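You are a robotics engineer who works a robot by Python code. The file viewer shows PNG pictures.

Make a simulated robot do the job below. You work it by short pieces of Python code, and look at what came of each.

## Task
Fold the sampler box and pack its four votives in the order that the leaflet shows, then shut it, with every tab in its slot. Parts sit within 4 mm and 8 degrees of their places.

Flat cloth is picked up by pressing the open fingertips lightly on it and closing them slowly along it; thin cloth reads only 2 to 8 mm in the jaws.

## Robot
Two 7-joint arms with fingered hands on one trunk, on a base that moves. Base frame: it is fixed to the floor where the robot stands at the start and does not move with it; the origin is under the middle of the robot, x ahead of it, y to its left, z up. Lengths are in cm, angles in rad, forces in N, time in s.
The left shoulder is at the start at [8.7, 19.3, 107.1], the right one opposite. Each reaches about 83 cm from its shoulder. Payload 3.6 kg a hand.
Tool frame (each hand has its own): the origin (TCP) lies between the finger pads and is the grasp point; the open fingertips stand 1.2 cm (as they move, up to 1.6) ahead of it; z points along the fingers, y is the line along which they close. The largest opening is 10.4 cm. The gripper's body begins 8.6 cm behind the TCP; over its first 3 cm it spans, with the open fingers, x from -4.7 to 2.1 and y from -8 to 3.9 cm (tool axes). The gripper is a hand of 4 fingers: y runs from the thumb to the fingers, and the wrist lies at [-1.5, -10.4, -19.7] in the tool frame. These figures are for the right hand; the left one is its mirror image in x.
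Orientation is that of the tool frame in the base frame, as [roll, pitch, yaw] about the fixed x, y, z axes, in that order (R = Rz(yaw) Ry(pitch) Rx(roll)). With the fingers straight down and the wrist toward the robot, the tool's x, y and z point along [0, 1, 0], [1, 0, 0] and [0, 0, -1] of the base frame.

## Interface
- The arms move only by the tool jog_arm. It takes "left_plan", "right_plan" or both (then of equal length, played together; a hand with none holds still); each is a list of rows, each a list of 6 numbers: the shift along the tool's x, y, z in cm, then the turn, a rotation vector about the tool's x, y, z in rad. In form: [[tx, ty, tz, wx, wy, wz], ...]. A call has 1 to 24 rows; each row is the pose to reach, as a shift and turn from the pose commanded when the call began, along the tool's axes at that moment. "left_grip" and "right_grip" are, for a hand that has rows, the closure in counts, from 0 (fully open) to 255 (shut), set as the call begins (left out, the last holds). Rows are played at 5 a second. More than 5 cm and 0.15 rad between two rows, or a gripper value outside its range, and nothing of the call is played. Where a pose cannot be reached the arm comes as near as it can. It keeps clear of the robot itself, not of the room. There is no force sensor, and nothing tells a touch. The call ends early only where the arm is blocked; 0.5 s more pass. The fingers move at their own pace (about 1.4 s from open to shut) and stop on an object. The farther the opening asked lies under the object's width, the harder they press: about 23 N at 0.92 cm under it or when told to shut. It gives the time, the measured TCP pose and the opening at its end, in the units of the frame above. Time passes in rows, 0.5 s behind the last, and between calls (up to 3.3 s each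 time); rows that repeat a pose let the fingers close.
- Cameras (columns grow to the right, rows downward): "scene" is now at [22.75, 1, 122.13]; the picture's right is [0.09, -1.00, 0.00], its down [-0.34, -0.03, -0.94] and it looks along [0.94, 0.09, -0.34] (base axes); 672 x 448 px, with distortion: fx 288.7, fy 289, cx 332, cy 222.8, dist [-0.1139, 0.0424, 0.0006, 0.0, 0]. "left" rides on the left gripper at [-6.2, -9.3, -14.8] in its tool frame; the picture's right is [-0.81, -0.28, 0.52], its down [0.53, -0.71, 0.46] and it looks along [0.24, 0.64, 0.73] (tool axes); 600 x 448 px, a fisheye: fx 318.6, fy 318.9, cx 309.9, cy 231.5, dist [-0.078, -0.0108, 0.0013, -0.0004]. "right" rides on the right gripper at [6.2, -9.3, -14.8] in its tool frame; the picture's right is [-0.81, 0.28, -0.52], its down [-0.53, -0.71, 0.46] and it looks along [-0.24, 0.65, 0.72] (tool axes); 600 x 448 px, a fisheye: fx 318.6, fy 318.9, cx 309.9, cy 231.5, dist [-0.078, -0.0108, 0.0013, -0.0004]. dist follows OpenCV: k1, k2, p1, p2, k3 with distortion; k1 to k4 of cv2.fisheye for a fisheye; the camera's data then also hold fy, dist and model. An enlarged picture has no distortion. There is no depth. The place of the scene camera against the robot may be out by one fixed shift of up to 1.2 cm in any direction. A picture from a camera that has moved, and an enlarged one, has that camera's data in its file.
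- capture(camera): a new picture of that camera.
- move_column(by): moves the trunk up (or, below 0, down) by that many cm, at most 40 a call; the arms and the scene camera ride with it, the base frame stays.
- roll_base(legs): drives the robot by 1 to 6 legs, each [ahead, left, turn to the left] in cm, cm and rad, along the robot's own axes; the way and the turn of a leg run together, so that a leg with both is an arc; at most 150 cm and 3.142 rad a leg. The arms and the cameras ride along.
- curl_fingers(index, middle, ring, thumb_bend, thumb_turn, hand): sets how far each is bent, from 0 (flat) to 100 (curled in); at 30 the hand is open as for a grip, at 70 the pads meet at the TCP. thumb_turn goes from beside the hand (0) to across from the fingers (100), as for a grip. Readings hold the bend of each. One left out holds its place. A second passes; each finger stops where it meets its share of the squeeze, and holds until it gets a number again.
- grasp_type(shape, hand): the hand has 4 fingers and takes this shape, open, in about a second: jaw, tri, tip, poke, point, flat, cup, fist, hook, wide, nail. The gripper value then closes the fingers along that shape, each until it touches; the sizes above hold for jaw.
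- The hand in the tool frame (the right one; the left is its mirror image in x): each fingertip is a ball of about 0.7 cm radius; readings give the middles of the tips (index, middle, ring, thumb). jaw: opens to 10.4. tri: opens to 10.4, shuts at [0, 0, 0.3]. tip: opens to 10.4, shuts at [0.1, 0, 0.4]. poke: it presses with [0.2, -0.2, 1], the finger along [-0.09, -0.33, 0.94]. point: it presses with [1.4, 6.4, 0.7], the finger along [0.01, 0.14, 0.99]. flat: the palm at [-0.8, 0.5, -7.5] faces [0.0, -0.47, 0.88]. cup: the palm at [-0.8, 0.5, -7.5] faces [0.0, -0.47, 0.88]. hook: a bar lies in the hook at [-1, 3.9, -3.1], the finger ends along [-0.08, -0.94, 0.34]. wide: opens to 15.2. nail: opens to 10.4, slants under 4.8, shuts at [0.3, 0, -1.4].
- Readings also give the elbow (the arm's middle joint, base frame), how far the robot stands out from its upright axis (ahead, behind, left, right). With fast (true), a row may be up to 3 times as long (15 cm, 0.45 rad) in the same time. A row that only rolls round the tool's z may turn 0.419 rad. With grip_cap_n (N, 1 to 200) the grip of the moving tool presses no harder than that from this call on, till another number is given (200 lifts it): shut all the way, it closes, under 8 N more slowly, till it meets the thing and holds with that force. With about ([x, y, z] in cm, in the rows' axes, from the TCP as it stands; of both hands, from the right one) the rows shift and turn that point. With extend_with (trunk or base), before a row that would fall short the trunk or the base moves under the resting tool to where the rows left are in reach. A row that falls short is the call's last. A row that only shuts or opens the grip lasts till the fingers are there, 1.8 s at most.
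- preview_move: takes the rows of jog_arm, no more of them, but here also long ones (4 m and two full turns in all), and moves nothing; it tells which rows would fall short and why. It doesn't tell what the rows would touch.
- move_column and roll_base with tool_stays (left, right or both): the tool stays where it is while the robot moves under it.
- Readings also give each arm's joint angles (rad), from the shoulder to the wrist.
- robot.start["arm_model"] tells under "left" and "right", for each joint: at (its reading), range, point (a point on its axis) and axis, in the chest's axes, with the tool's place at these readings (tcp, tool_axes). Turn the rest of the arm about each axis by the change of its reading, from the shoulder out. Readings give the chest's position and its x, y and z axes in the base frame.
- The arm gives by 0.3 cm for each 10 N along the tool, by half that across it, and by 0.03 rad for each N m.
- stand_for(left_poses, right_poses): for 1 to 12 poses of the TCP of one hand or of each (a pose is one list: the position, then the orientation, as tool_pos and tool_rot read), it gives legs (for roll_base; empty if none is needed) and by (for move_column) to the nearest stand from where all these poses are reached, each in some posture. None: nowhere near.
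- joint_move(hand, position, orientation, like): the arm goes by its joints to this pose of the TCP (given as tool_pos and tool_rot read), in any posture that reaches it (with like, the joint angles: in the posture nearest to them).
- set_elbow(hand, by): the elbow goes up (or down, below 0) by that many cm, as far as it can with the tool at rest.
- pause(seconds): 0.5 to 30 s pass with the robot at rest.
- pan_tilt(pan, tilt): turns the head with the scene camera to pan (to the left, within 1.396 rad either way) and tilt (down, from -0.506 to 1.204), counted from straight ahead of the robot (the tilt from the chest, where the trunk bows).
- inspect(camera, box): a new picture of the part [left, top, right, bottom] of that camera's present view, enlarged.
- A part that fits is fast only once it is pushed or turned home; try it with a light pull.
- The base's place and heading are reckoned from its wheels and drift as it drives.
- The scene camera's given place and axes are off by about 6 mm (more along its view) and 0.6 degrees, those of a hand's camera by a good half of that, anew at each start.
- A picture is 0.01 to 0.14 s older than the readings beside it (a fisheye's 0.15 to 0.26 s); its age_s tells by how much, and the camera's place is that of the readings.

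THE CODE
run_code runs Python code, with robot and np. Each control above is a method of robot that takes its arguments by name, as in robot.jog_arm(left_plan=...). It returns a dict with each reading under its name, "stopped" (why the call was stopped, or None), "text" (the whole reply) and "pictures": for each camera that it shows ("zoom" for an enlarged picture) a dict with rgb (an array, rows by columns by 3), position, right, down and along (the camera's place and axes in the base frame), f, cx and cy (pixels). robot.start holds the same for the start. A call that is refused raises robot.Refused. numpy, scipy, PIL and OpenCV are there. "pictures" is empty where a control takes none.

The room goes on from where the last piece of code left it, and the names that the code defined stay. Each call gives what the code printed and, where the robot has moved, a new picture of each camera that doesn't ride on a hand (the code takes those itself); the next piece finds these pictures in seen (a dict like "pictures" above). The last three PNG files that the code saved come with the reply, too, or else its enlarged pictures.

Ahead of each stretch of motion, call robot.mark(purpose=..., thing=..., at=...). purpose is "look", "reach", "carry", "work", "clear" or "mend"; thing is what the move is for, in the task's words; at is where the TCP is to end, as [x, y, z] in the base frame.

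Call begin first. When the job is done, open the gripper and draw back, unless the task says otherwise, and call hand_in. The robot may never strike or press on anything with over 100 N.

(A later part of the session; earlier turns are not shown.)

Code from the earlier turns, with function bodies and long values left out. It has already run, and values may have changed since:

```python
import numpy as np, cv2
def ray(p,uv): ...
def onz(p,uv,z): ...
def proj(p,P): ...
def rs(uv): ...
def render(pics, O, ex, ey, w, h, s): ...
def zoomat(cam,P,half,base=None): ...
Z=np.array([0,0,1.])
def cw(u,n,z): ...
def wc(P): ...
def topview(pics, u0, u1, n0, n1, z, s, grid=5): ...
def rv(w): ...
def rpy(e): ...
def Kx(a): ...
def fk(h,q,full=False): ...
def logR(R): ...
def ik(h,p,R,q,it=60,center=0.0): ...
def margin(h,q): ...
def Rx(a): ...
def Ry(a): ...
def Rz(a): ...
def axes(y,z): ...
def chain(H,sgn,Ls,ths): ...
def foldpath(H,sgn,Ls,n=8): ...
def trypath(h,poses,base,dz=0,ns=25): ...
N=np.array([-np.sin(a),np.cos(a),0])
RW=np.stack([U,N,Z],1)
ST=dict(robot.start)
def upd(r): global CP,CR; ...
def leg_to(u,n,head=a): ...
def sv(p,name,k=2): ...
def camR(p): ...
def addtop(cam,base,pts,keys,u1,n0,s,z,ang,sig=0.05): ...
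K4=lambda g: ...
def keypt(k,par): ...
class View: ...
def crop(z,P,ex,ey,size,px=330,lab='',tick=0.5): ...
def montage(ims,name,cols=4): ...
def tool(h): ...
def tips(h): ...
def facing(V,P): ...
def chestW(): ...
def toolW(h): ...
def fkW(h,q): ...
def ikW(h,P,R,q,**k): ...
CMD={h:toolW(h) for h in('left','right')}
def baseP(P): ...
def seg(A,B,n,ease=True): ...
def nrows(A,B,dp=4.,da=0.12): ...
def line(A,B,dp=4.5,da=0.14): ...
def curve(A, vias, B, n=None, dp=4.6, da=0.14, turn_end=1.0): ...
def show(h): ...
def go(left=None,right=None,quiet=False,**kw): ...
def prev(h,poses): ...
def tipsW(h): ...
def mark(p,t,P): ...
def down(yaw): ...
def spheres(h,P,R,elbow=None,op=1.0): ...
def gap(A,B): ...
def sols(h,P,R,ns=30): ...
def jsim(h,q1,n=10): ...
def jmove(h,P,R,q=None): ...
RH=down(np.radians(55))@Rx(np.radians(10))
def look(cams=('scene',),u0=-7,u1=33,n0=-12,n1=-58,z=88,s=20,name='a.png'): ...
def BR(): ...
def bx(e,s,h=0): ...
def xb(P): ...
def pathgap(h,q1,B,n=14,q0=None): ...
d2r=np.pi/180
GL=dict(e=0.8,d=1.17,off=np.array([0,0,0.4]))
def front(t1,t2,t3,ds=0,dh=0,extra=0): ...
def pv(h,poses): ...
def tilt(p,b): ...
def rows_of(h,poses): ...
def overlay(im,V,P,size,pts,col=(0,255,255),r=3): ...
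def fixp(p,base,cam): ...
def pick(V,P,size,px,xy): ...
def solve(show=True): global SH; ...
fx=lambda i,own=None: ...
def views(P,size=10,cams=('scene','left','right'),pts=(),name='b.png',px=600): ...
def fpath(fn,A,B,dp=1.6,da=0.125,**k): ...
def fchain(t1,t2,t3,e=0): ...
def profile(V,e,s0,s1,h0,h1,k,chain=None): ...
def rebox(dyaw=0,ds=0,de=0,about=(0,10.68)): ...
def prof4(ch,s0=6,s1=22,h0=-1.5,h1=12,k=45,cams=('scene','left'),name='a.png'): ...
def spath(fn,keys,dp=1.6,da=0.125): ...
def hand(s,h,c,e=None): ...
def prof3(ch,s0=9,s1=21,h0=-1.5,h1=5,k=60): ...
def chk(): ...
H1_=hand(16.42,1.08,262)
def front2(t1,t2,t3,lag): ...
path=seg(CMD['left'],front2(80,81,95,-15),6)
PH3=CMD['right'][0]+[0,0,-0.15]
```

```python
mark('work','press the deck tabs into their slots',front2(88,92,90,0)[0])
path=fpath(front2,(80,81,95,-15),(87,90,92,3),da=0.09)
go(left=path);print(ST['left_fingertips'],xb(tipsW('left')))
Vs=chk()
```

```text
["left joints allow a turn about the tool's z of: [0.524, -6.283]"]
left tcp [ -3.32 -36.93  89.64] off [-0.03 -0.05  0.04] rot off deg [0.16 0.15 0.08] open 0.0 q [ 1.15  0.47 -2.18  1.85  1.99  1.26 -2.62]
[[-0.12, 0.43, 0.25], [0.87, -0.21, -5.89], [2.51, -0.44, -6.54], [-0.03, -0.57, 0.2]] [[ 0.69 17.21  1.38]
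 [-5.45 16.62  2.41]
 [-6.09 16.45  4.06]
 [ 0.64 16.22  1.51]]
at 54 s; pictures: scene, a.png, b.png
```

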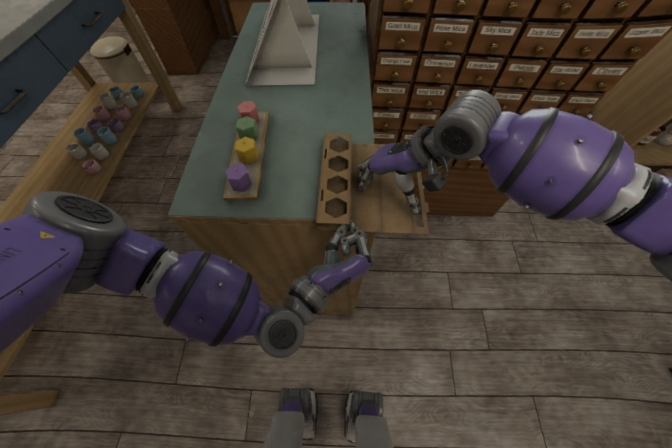

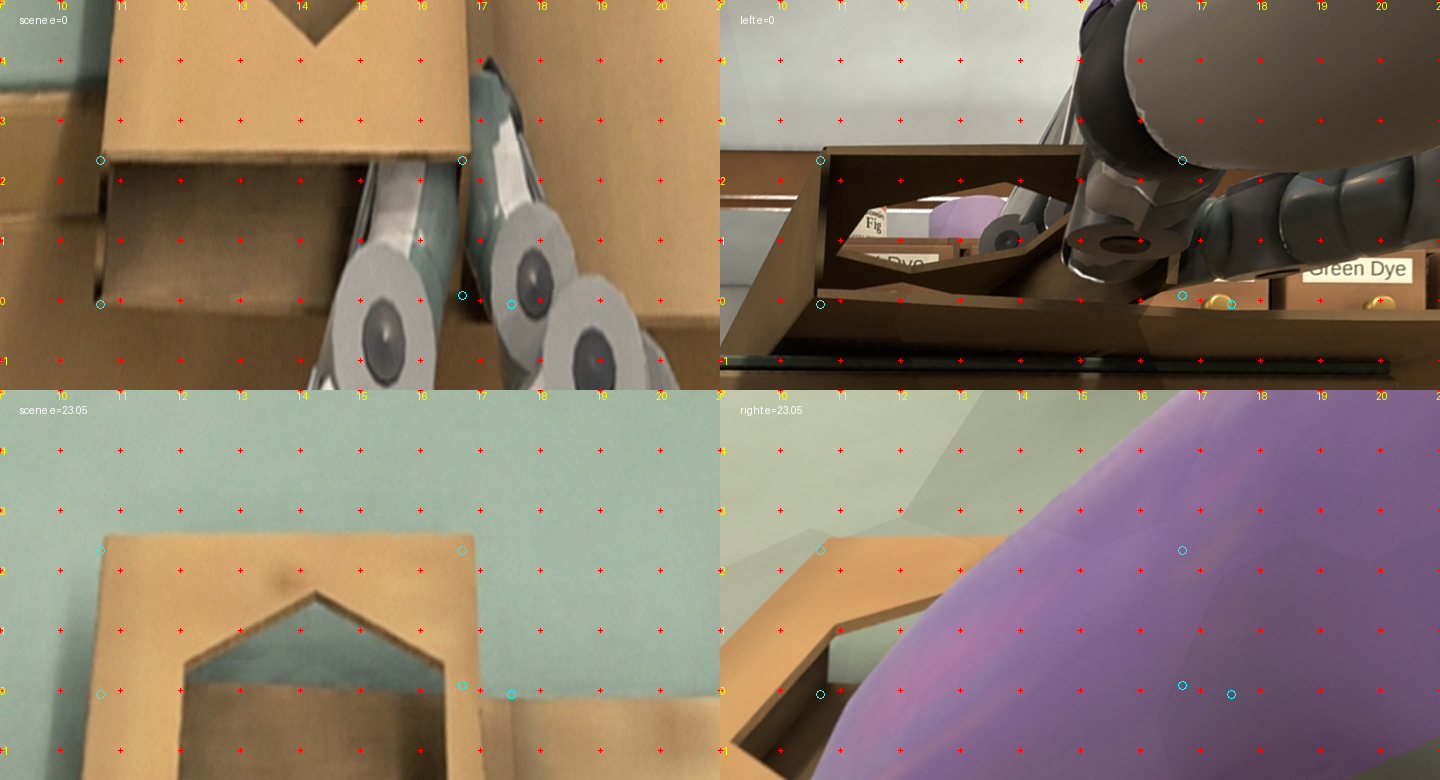

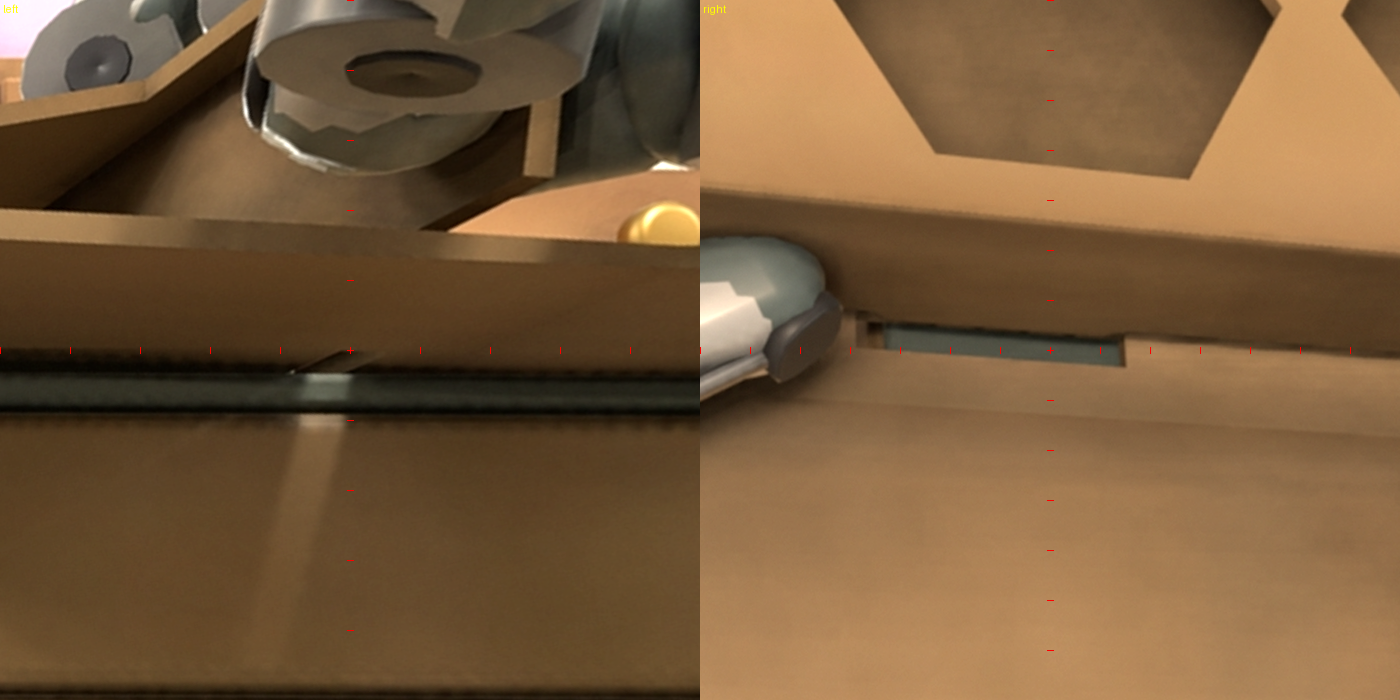

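```python
print(xb(CMD['left'][0]+CMD['left'][1]@GL['off']))
A1=hand(16.72,1.36,266);A2=hand(16.72,0.95,265)
go(left=seg(CMD['left'],A1,2)+seg(A1,A2,3));print(ST['left_fingertips'],xb(tipsW('left')))
Vs=chk()
```

```text
[ 0.91 16.6   1.49]
["left joints allow a turn about the tool's z of: [0.698, -6.283]"]
left tcp [ -3.33 -37.01  89.37] off [-0.04 -0.01  0.29] rot off deg [-0.2  -0.32 -0.04] open 0.0 q [ 1.11  0.46 -2.17  1.77  1.88  1.29 -2.46]
[[-0.12, 0.43, 0.25], [0.87, -0.21, -5.89], [2.51, -0.44, -6.54], [0.05, -0.64, 0.16]] [[ 0.68 17.31  1.17]
 [-5.47 16.58  2.06]
 [-6.12 16.2   3.67]
 [ 0.59 16.23  1.24]]
at 55 s; pictures: scene, a.png, b.png
```

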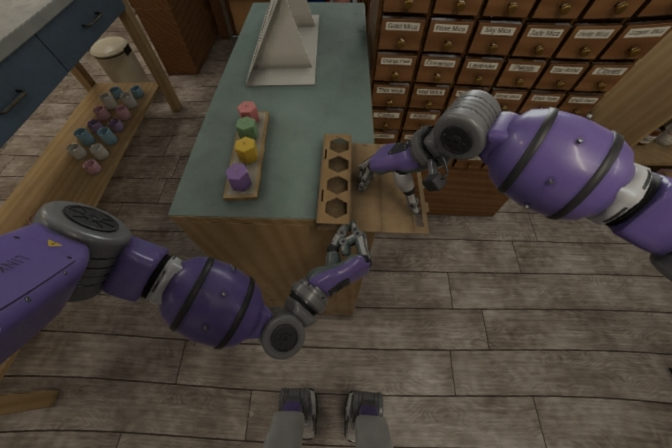

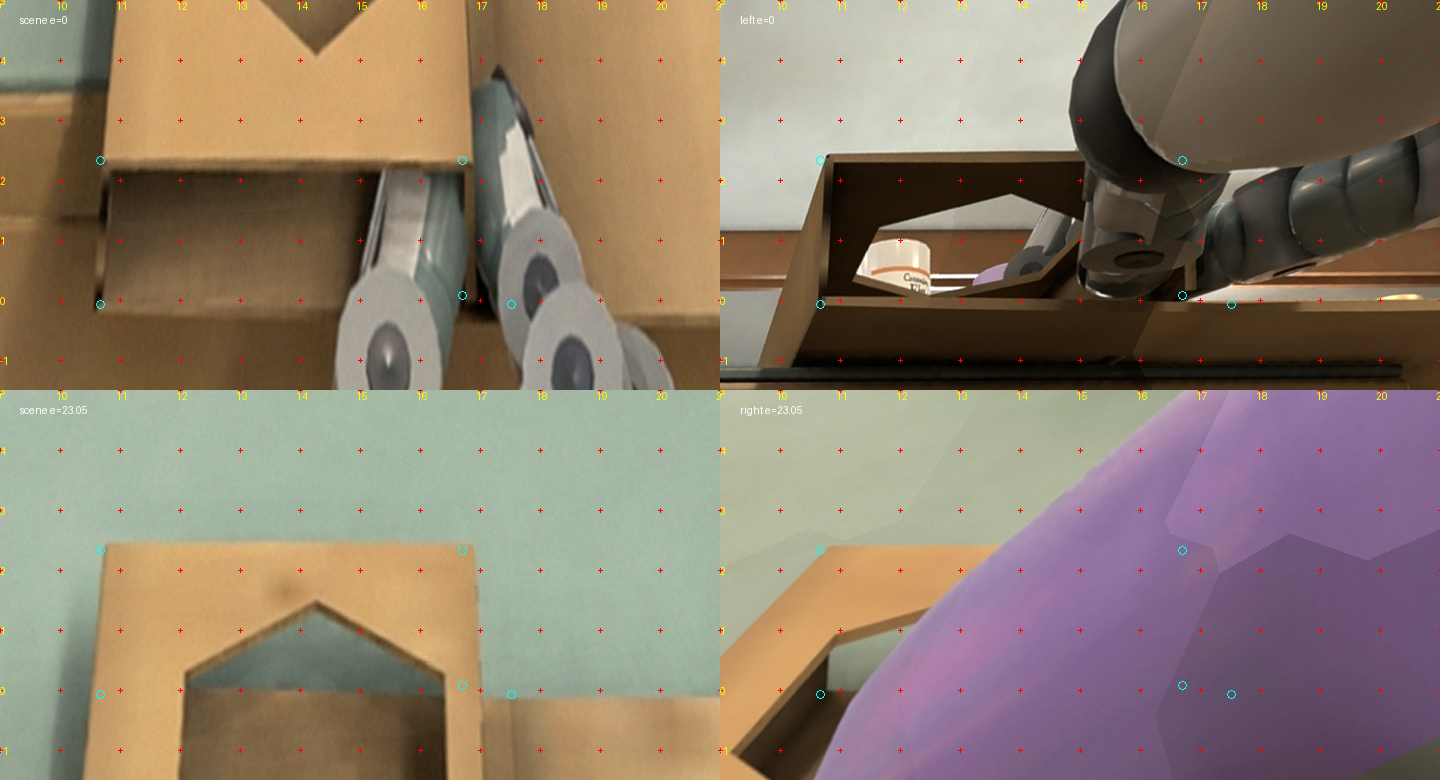

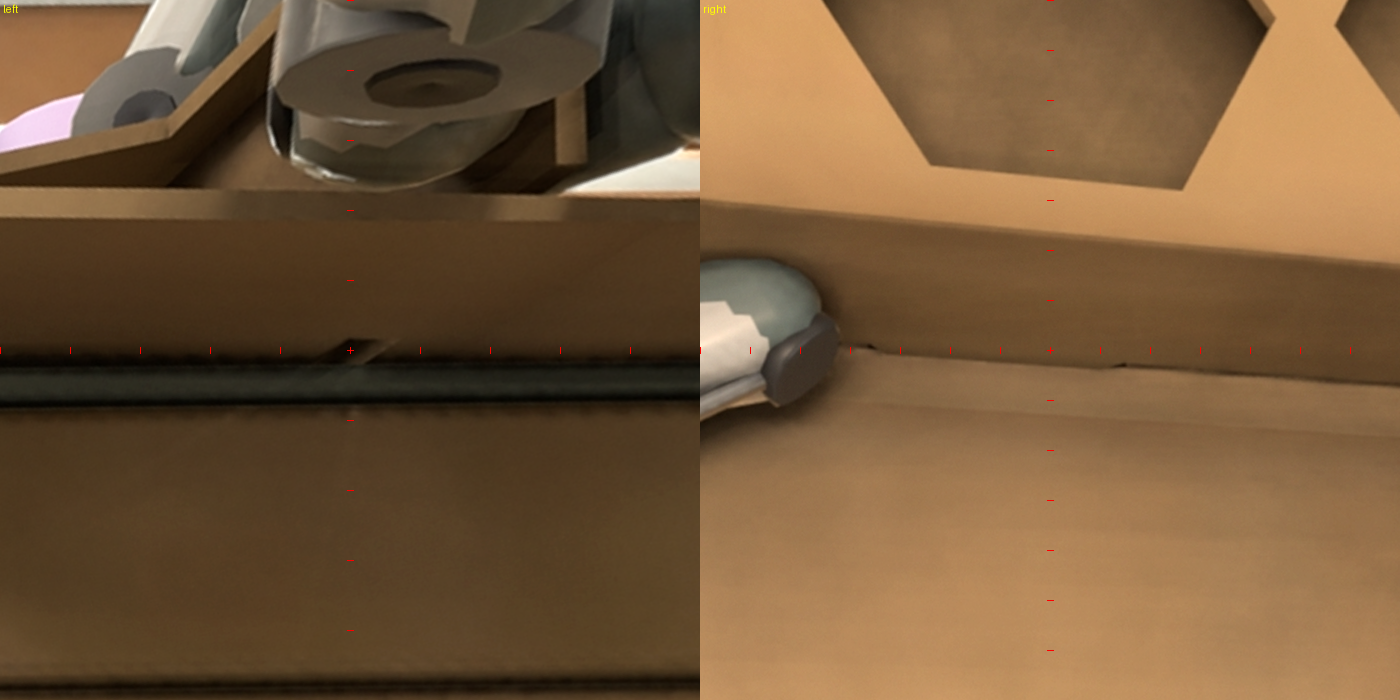

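```python
A3=hand(16.63,0.95,269)
go(left=seg(CMD['left'],A3,3));print(ST['left_fingertips'],xb(tipsW('left')))
Vs=chk()
```

```text
["left joints allow a turn about the tool's z of: [0.698, -6.283]"]
left tcp [ -3.32 -36.96  89.39] off [-0.03 -0.05  0.32] rot off deg [-0.55 -0.39 -0.33] open 0.0 q [ 1.12  0.47 -2.17  1.8   1.92  1.27 -2.54]
[[-0.12, 0.43, 0.25], [0.87, -0.21, -5.89], [2.51, -0.44, -6.54], [0.0, -0.62, 0.16]] [[ 0.68 17.25  1.16]
 [-5.46 16.55  2.09]
 [-6.12 16.27  3.72]
 [ 0.6  16.2   1.25]]
at 56 s; pictures: scene, a.png, b.png
```

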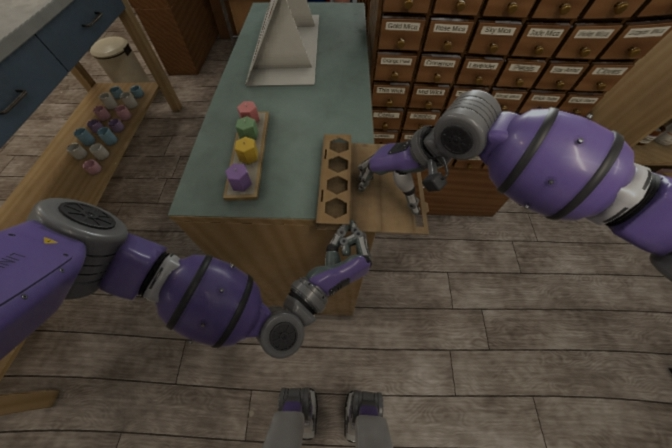

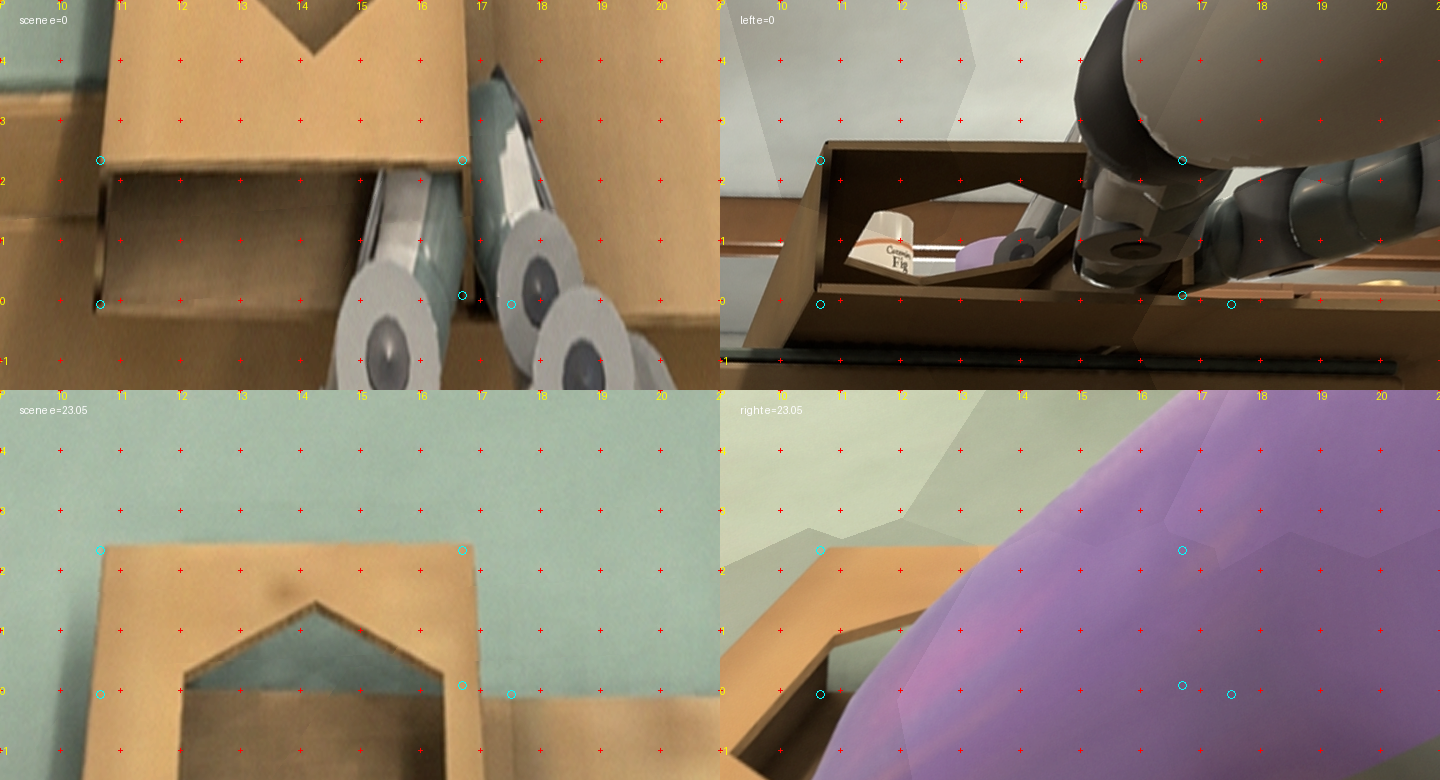

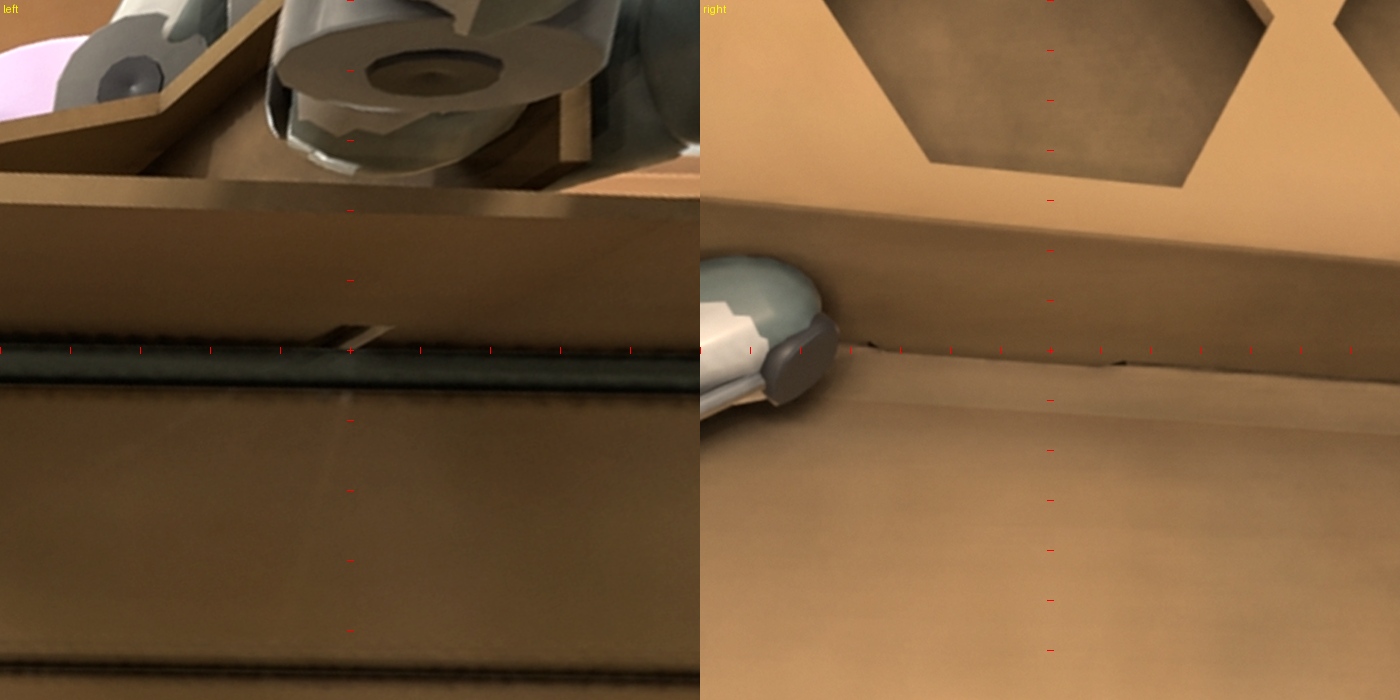

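```python
A4=hand(16.64,1.33,269.5)
go(left=seg(CMD['left'],A4,2));print(ST['left_fingertips'],xb(tipsW('left')))
def chk2():
    VL=View('left');VR=View('right')
    P=cw(*bx(0,16.7,0.2));im1=crop([VL.zoom(P,60)],P,-N,-Z,4,500,'left',0.5)
    P=cw(*bx(3.2,16.9,0));im2=crop([VR.zoom(P,50)],P,*facing(VR,P),5,500,'right',0.5)
    P=cw(*bx(3.2,16.77,0));im3=crop([VR.zoom(P,50)],P,-RW@BR()@[0,1,0],-RW@BR()@[1,0,0],4,500,'right top',0.5)
    montage([im1,im2,im3],'b.png',3)
chk2()
```

```text
["left joints allow a turn about the tool's z of: [0.698, -6.283]"]
left tcp [ -3.29 -36.94  89.42] off [ 0.   -0.02 -0.03] rot off deg [0.01 0.11 0.01] open 0.0 q [ 1.13  0.47 -2.17  1.82  1.94  1.26 -2.57]
[[-0.12, 0.43, 0.25], [0.87, -0.21, -5.89], [2.51, -0.44, -6.54], [0.0, -0.62, 0.16]] [[ 0.72 17.23  1.18]
 [-5.42 16.58  2.18]
 [-6.07 16.33  3.82]
 [ 0.63 16.18  1.29]]
at 57 s; pictures: scene, b.png
```

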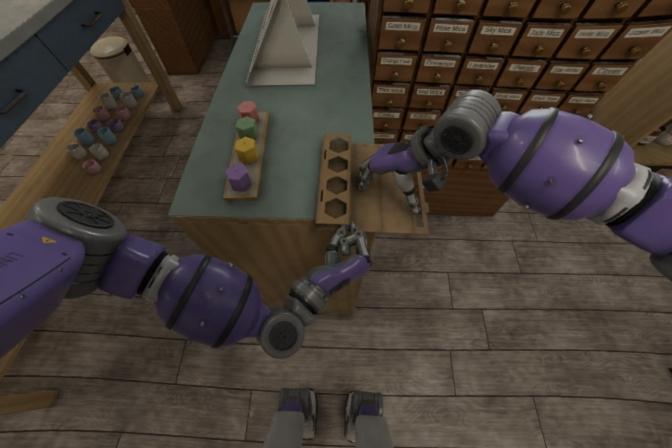

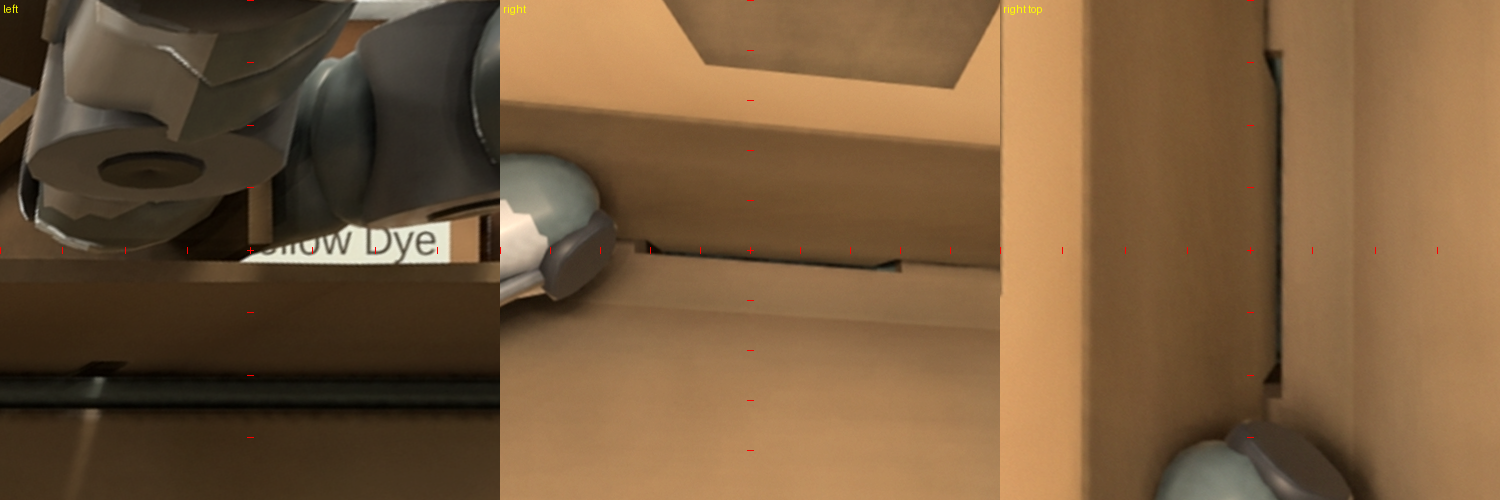

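```python
A5=hand(16.62,0.88,270)
go(left=seg(CMD['left'],A5,3));print(ST['left_fingertips'],xb(tipsW('left')))
chk2();Vs=prof3(fchain(90,90,90))
```

```text
["left joints allow a turn about the tool's z of: [0.698, -6.283]"]
left tcp [ -3.17 -37.02  89.18] off [ 0.13 -0.12  0.18] rot off deg [-0.19 -0.1   0.06] open 0.0 q [ 1.12  0.47 -2.17  1.81  1.94  1.26 -2.57]
[[-0.12, 0.43, 0.25], [0.87, -0.21, -5.89], [2.51, -0.44, -6.54], [0.0, -0.62, 0.16]] [[ 0.84 17.31  0.94]
 [-5.3  16.67  1.92]
 [-5.95 16.44  3.56]
 [ 0.75 16.26  1.06]]
at 58 s; pictures: scene, b.png, a.png
```

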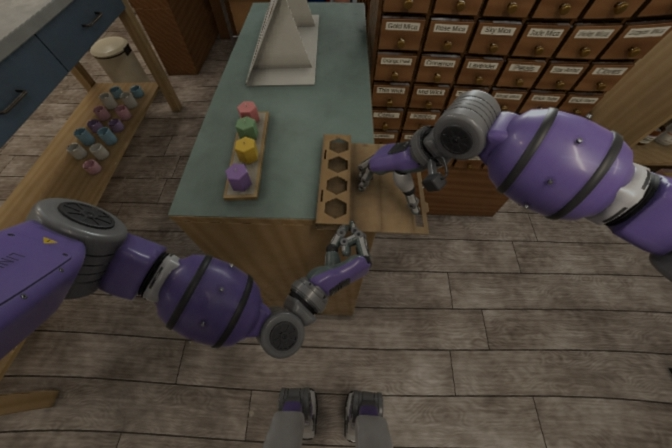

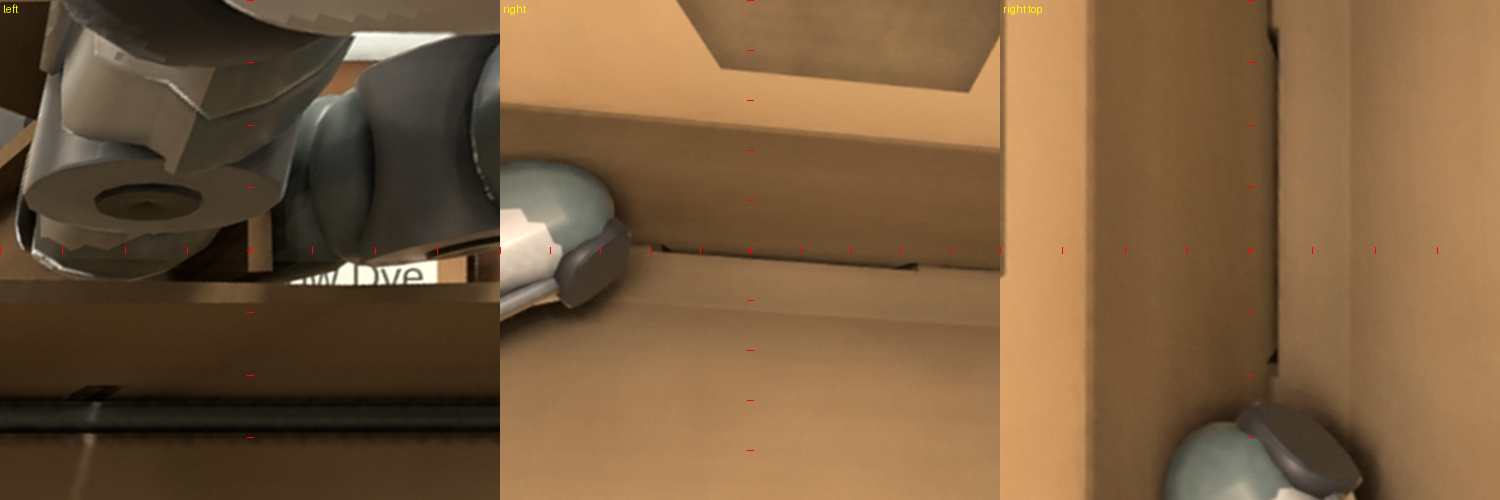

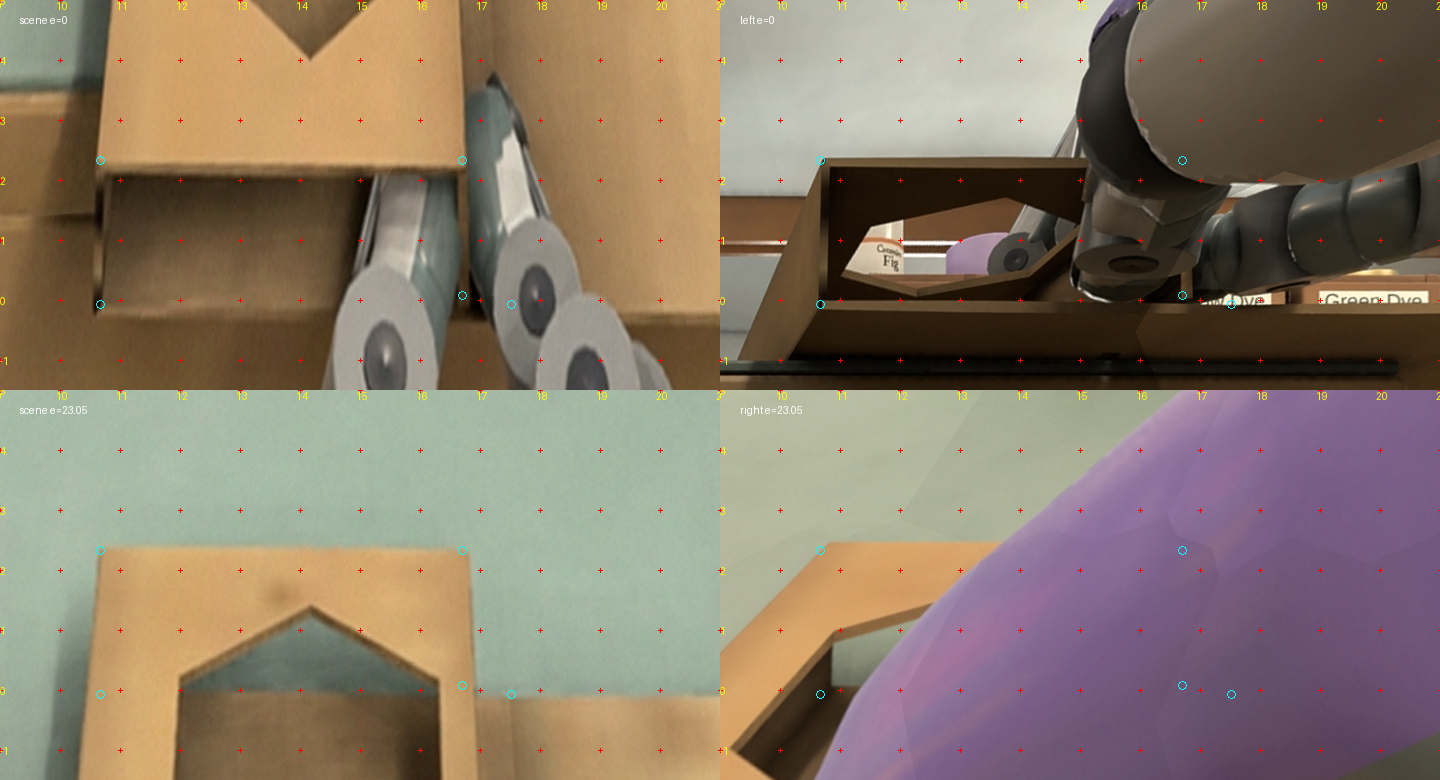

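```python
A6=hand(16.66,1.12,270)
mark('clear','deck of the sampler box',A6[0]+[-4,0,0])
go(left=[CMD['left']]+seg(CMD['left'],A6,2),left_grip=225);print(ST['left_fingertips'],xb(tipsW('left')))
chk2();Vs=prof3(fchain(90,90,90))
```

```text
["left joints allow a turn about the tool's z of: [0.698, -6.283]"]
left tcp [ -3.37 -36.94  89.15] off [-0.08 -0.   -0.09] rot off deg [-0.02  0.04  0.12] open 1.37 q [ 1.12  0.47 -2.17  1.81  1.94  1.26 -2.58]
[[-0.1, 1.27, 0.42], [0.79, -0.43, -4.83], [2.48, -0.74, -5.51], [0.11, -1.4, 0.37]] [[ 0.81 18.07  0.93]
 [-4.45 16.38  1.82]
 [-5.13 16.08  3.51]
 [ 0.75 15.4   1.14]]
at 60 s; pictures: scene, b.png, a.png
```

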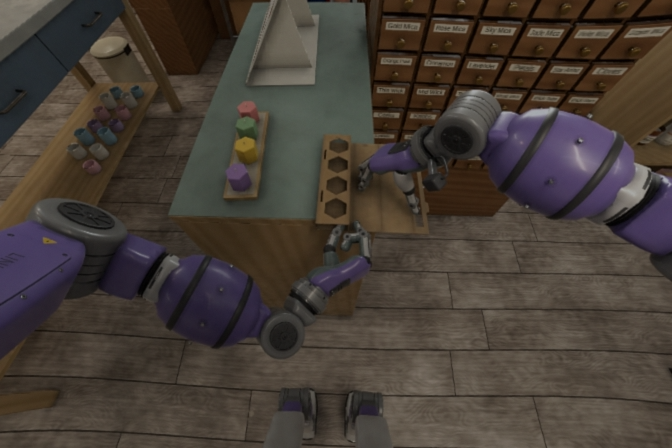

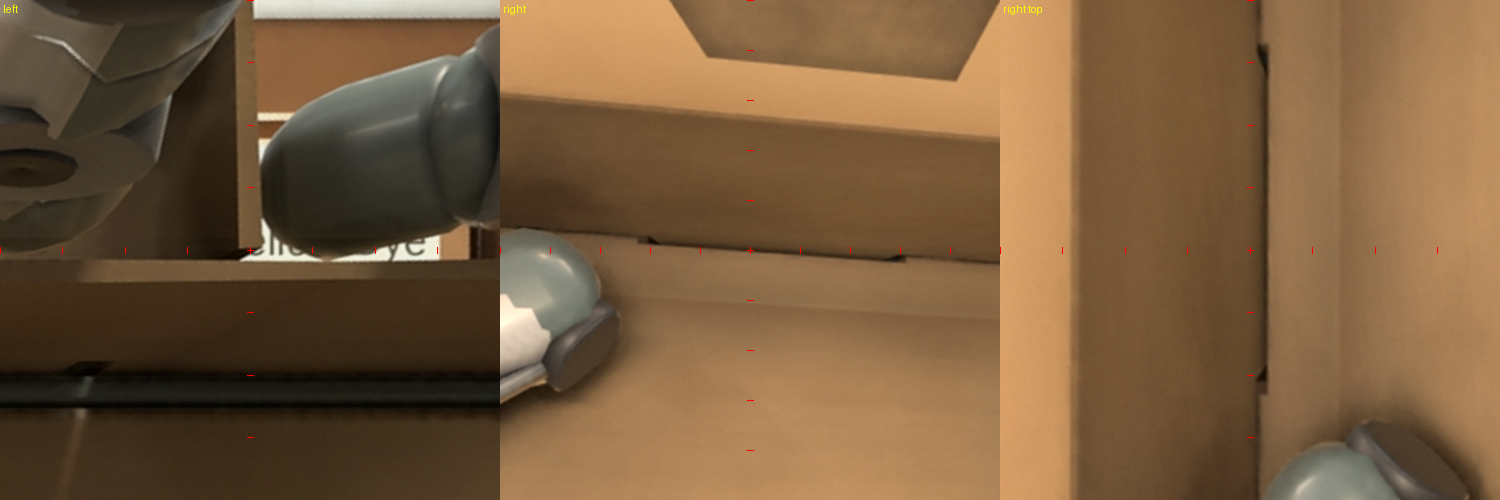

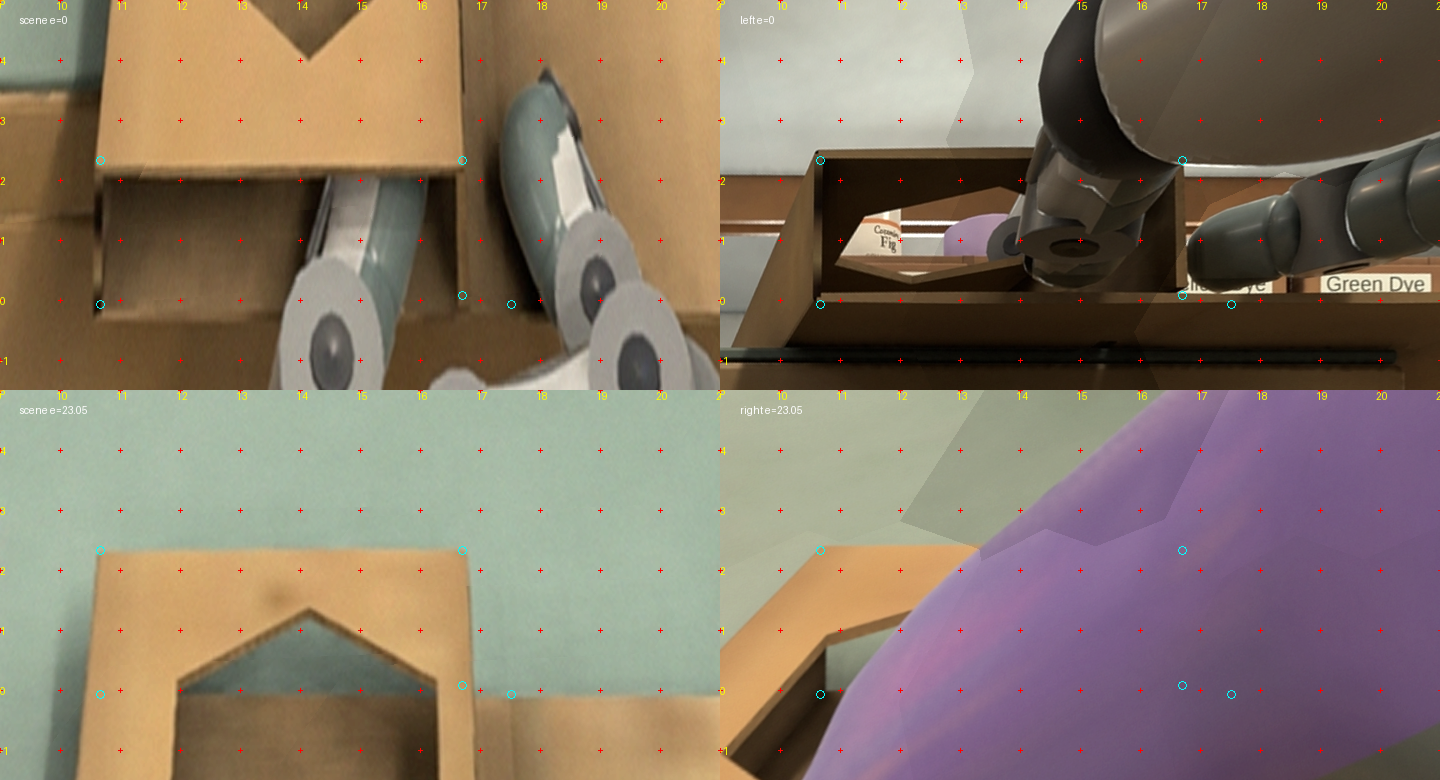

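```python
mark('work','try the deck tabs with a light pull',A6[0]+[0,0,0.6])
A7=(A6[0]+[0,0,0.65],A6[1])
go(left=seg(CMD['left'],A7,4));print(ST['left_fingertips'],xb(tipsW('left')));show('right')
chk2();Vs=prof3(fchain(90,90,90))
```

```text
["left joints allow a turn about the tool's z of: [0.698, -6.283]"]
left tcp [ -3.22 -36.85  89.8 ] off [ 0.07  0.09 -0.09] rot off deg [-0.02  0.04  0.12] open 1.36 q [ 1.14  0.47 -2.18  1.84  1.96  1.27 -2.58]
[[-0.1, 1.27, 0.42], [0.81, -0.41, -4.71], [2.48, -0.74, -5.51], [-0.1, -1.39, 0.31]] [[ 0.95 17.98  1.58]
 [-4.18 16.31  2.49]
 [-4.98 15.98  4.16]
 [ 0.84 15.32  1.58]]
right tcp [  2.81 -44.64  90.37] off [-0.    0.04  0.49] rot off deg [ 0.79 -0.76  0.24] open 10.39 q [ 1.17  0.75 -1.22  1.79  1.09 -1.06 -0.01]
at 61 s; pictures: scene, b.png, a.png
```

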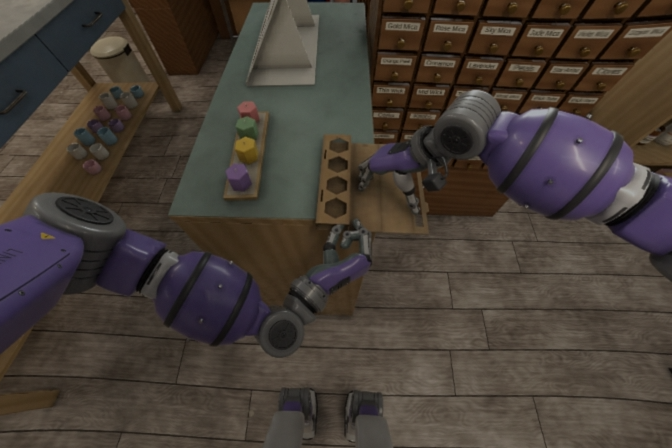

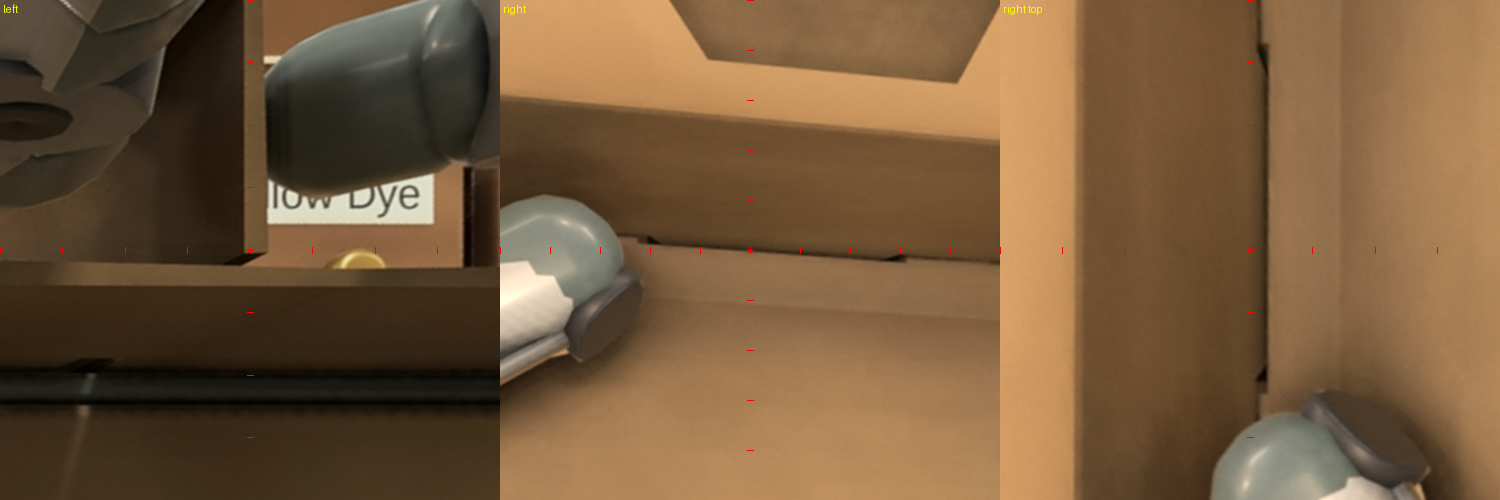

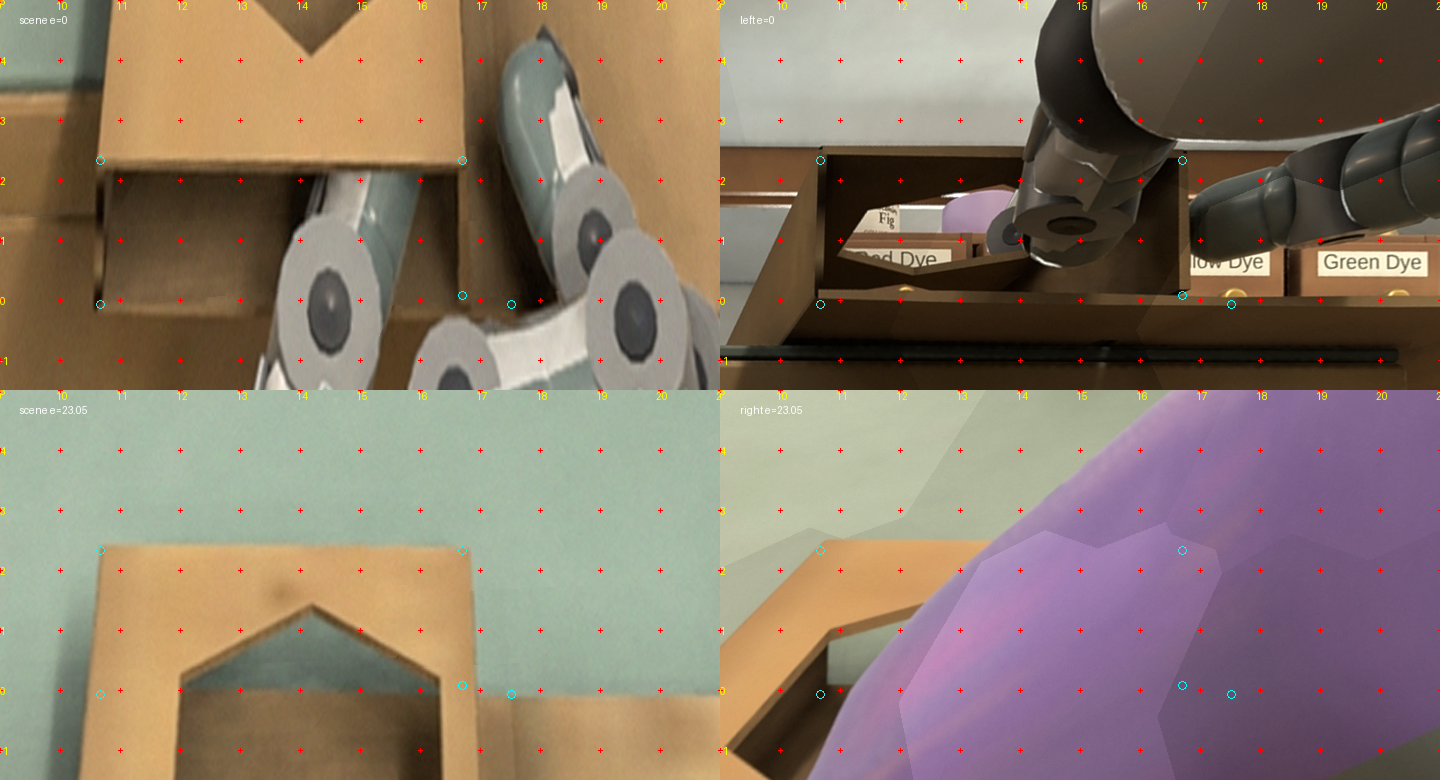

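```python
A8=(A6[0]+[0,0,1.05],A6[1])
go(left=seg(CMD['left'],A8,3));print(ST['left_fingertips'],xb(tipsW('left')));show('right')
chk2();Vs=prof3(fchain(90,90,90))
```

```text
["left joints allow a turn about the tool's z of: [0.698, -6.283]"]
left tcp [ -3.26 -36.9   90.37] off [0.03 0.04 0.08] rot off deg [-0.1   0.02  0.12] open 1.48 q [ 1.15  0.48 -2.18  1.85  1.97  1.27 -2.59]
[[-0.1, 1.27, 0.42], [0.81, -0.41, -4.71], [2.48, -0.74, -5.51], [0.06, -1.49, 0.31]] [[ 0.92 18.03  2.15]
 [-4.21 16.36  3.06]
 [-5.01 16.03  4.73]
 [ 0.8  15.27  2.31]]
right tcp [  2.81 -44.64  90.36] off [-0.    0.04  0.48] rot off deg [ 0.79 -0.76  0.24] open 10.39 q [ 1.17  0.75 -1.22  1.79  1.09 -1.06 -0.01]
at 62 s; pictures: scene, b.png, a.png
```

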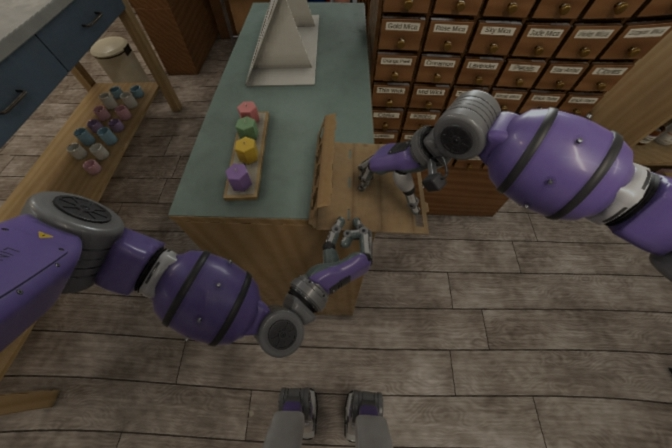

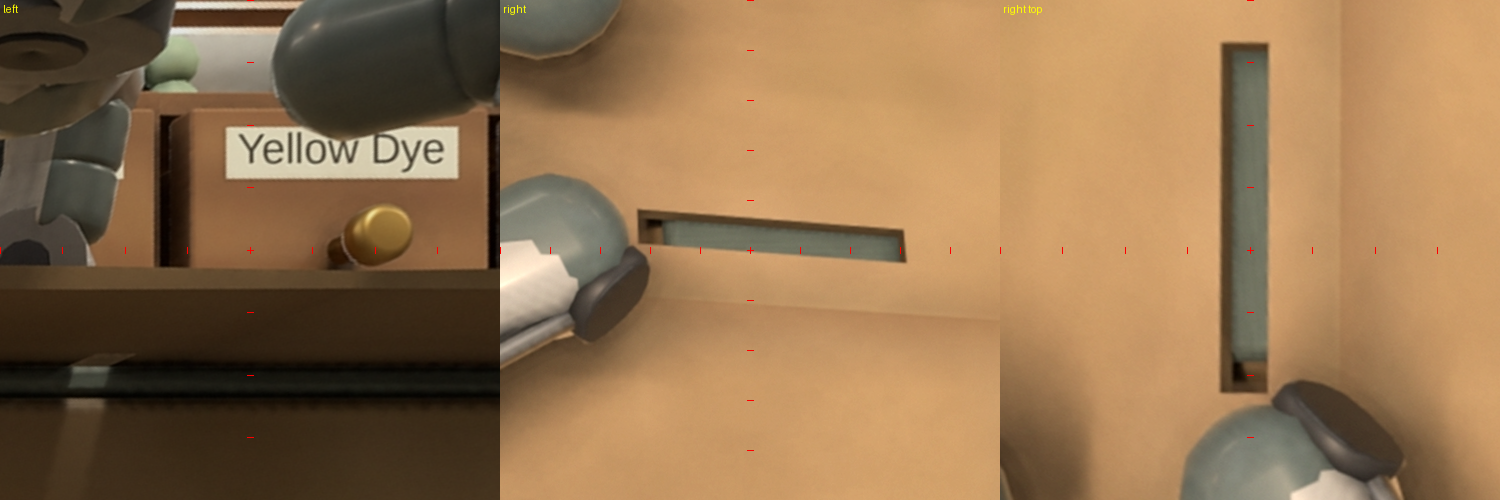

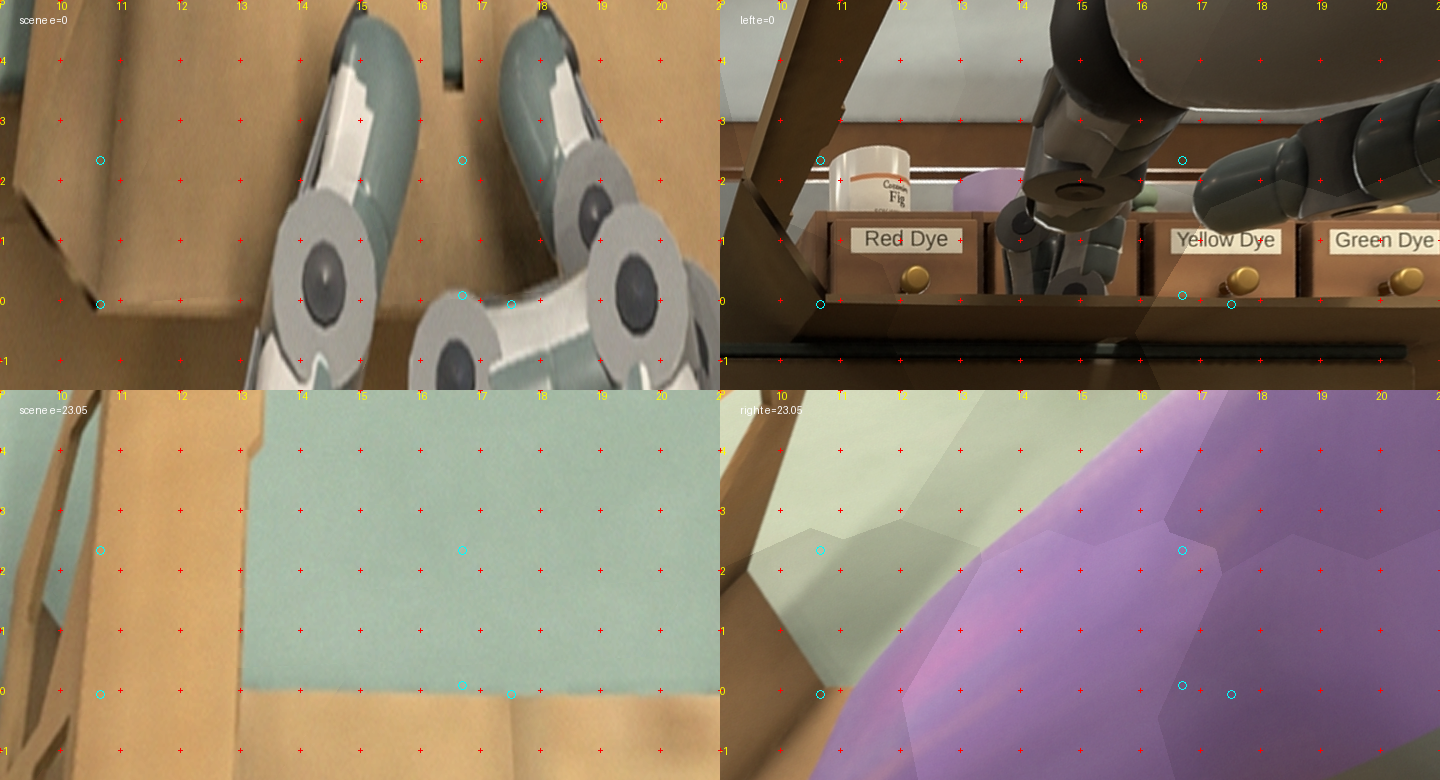

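```python
Vs=prof4(fchain(55,52,60),s0=7,s1=19,h0=-1,h1=11,k=55)
```

```text
at 62 s; pictures: a.png
```

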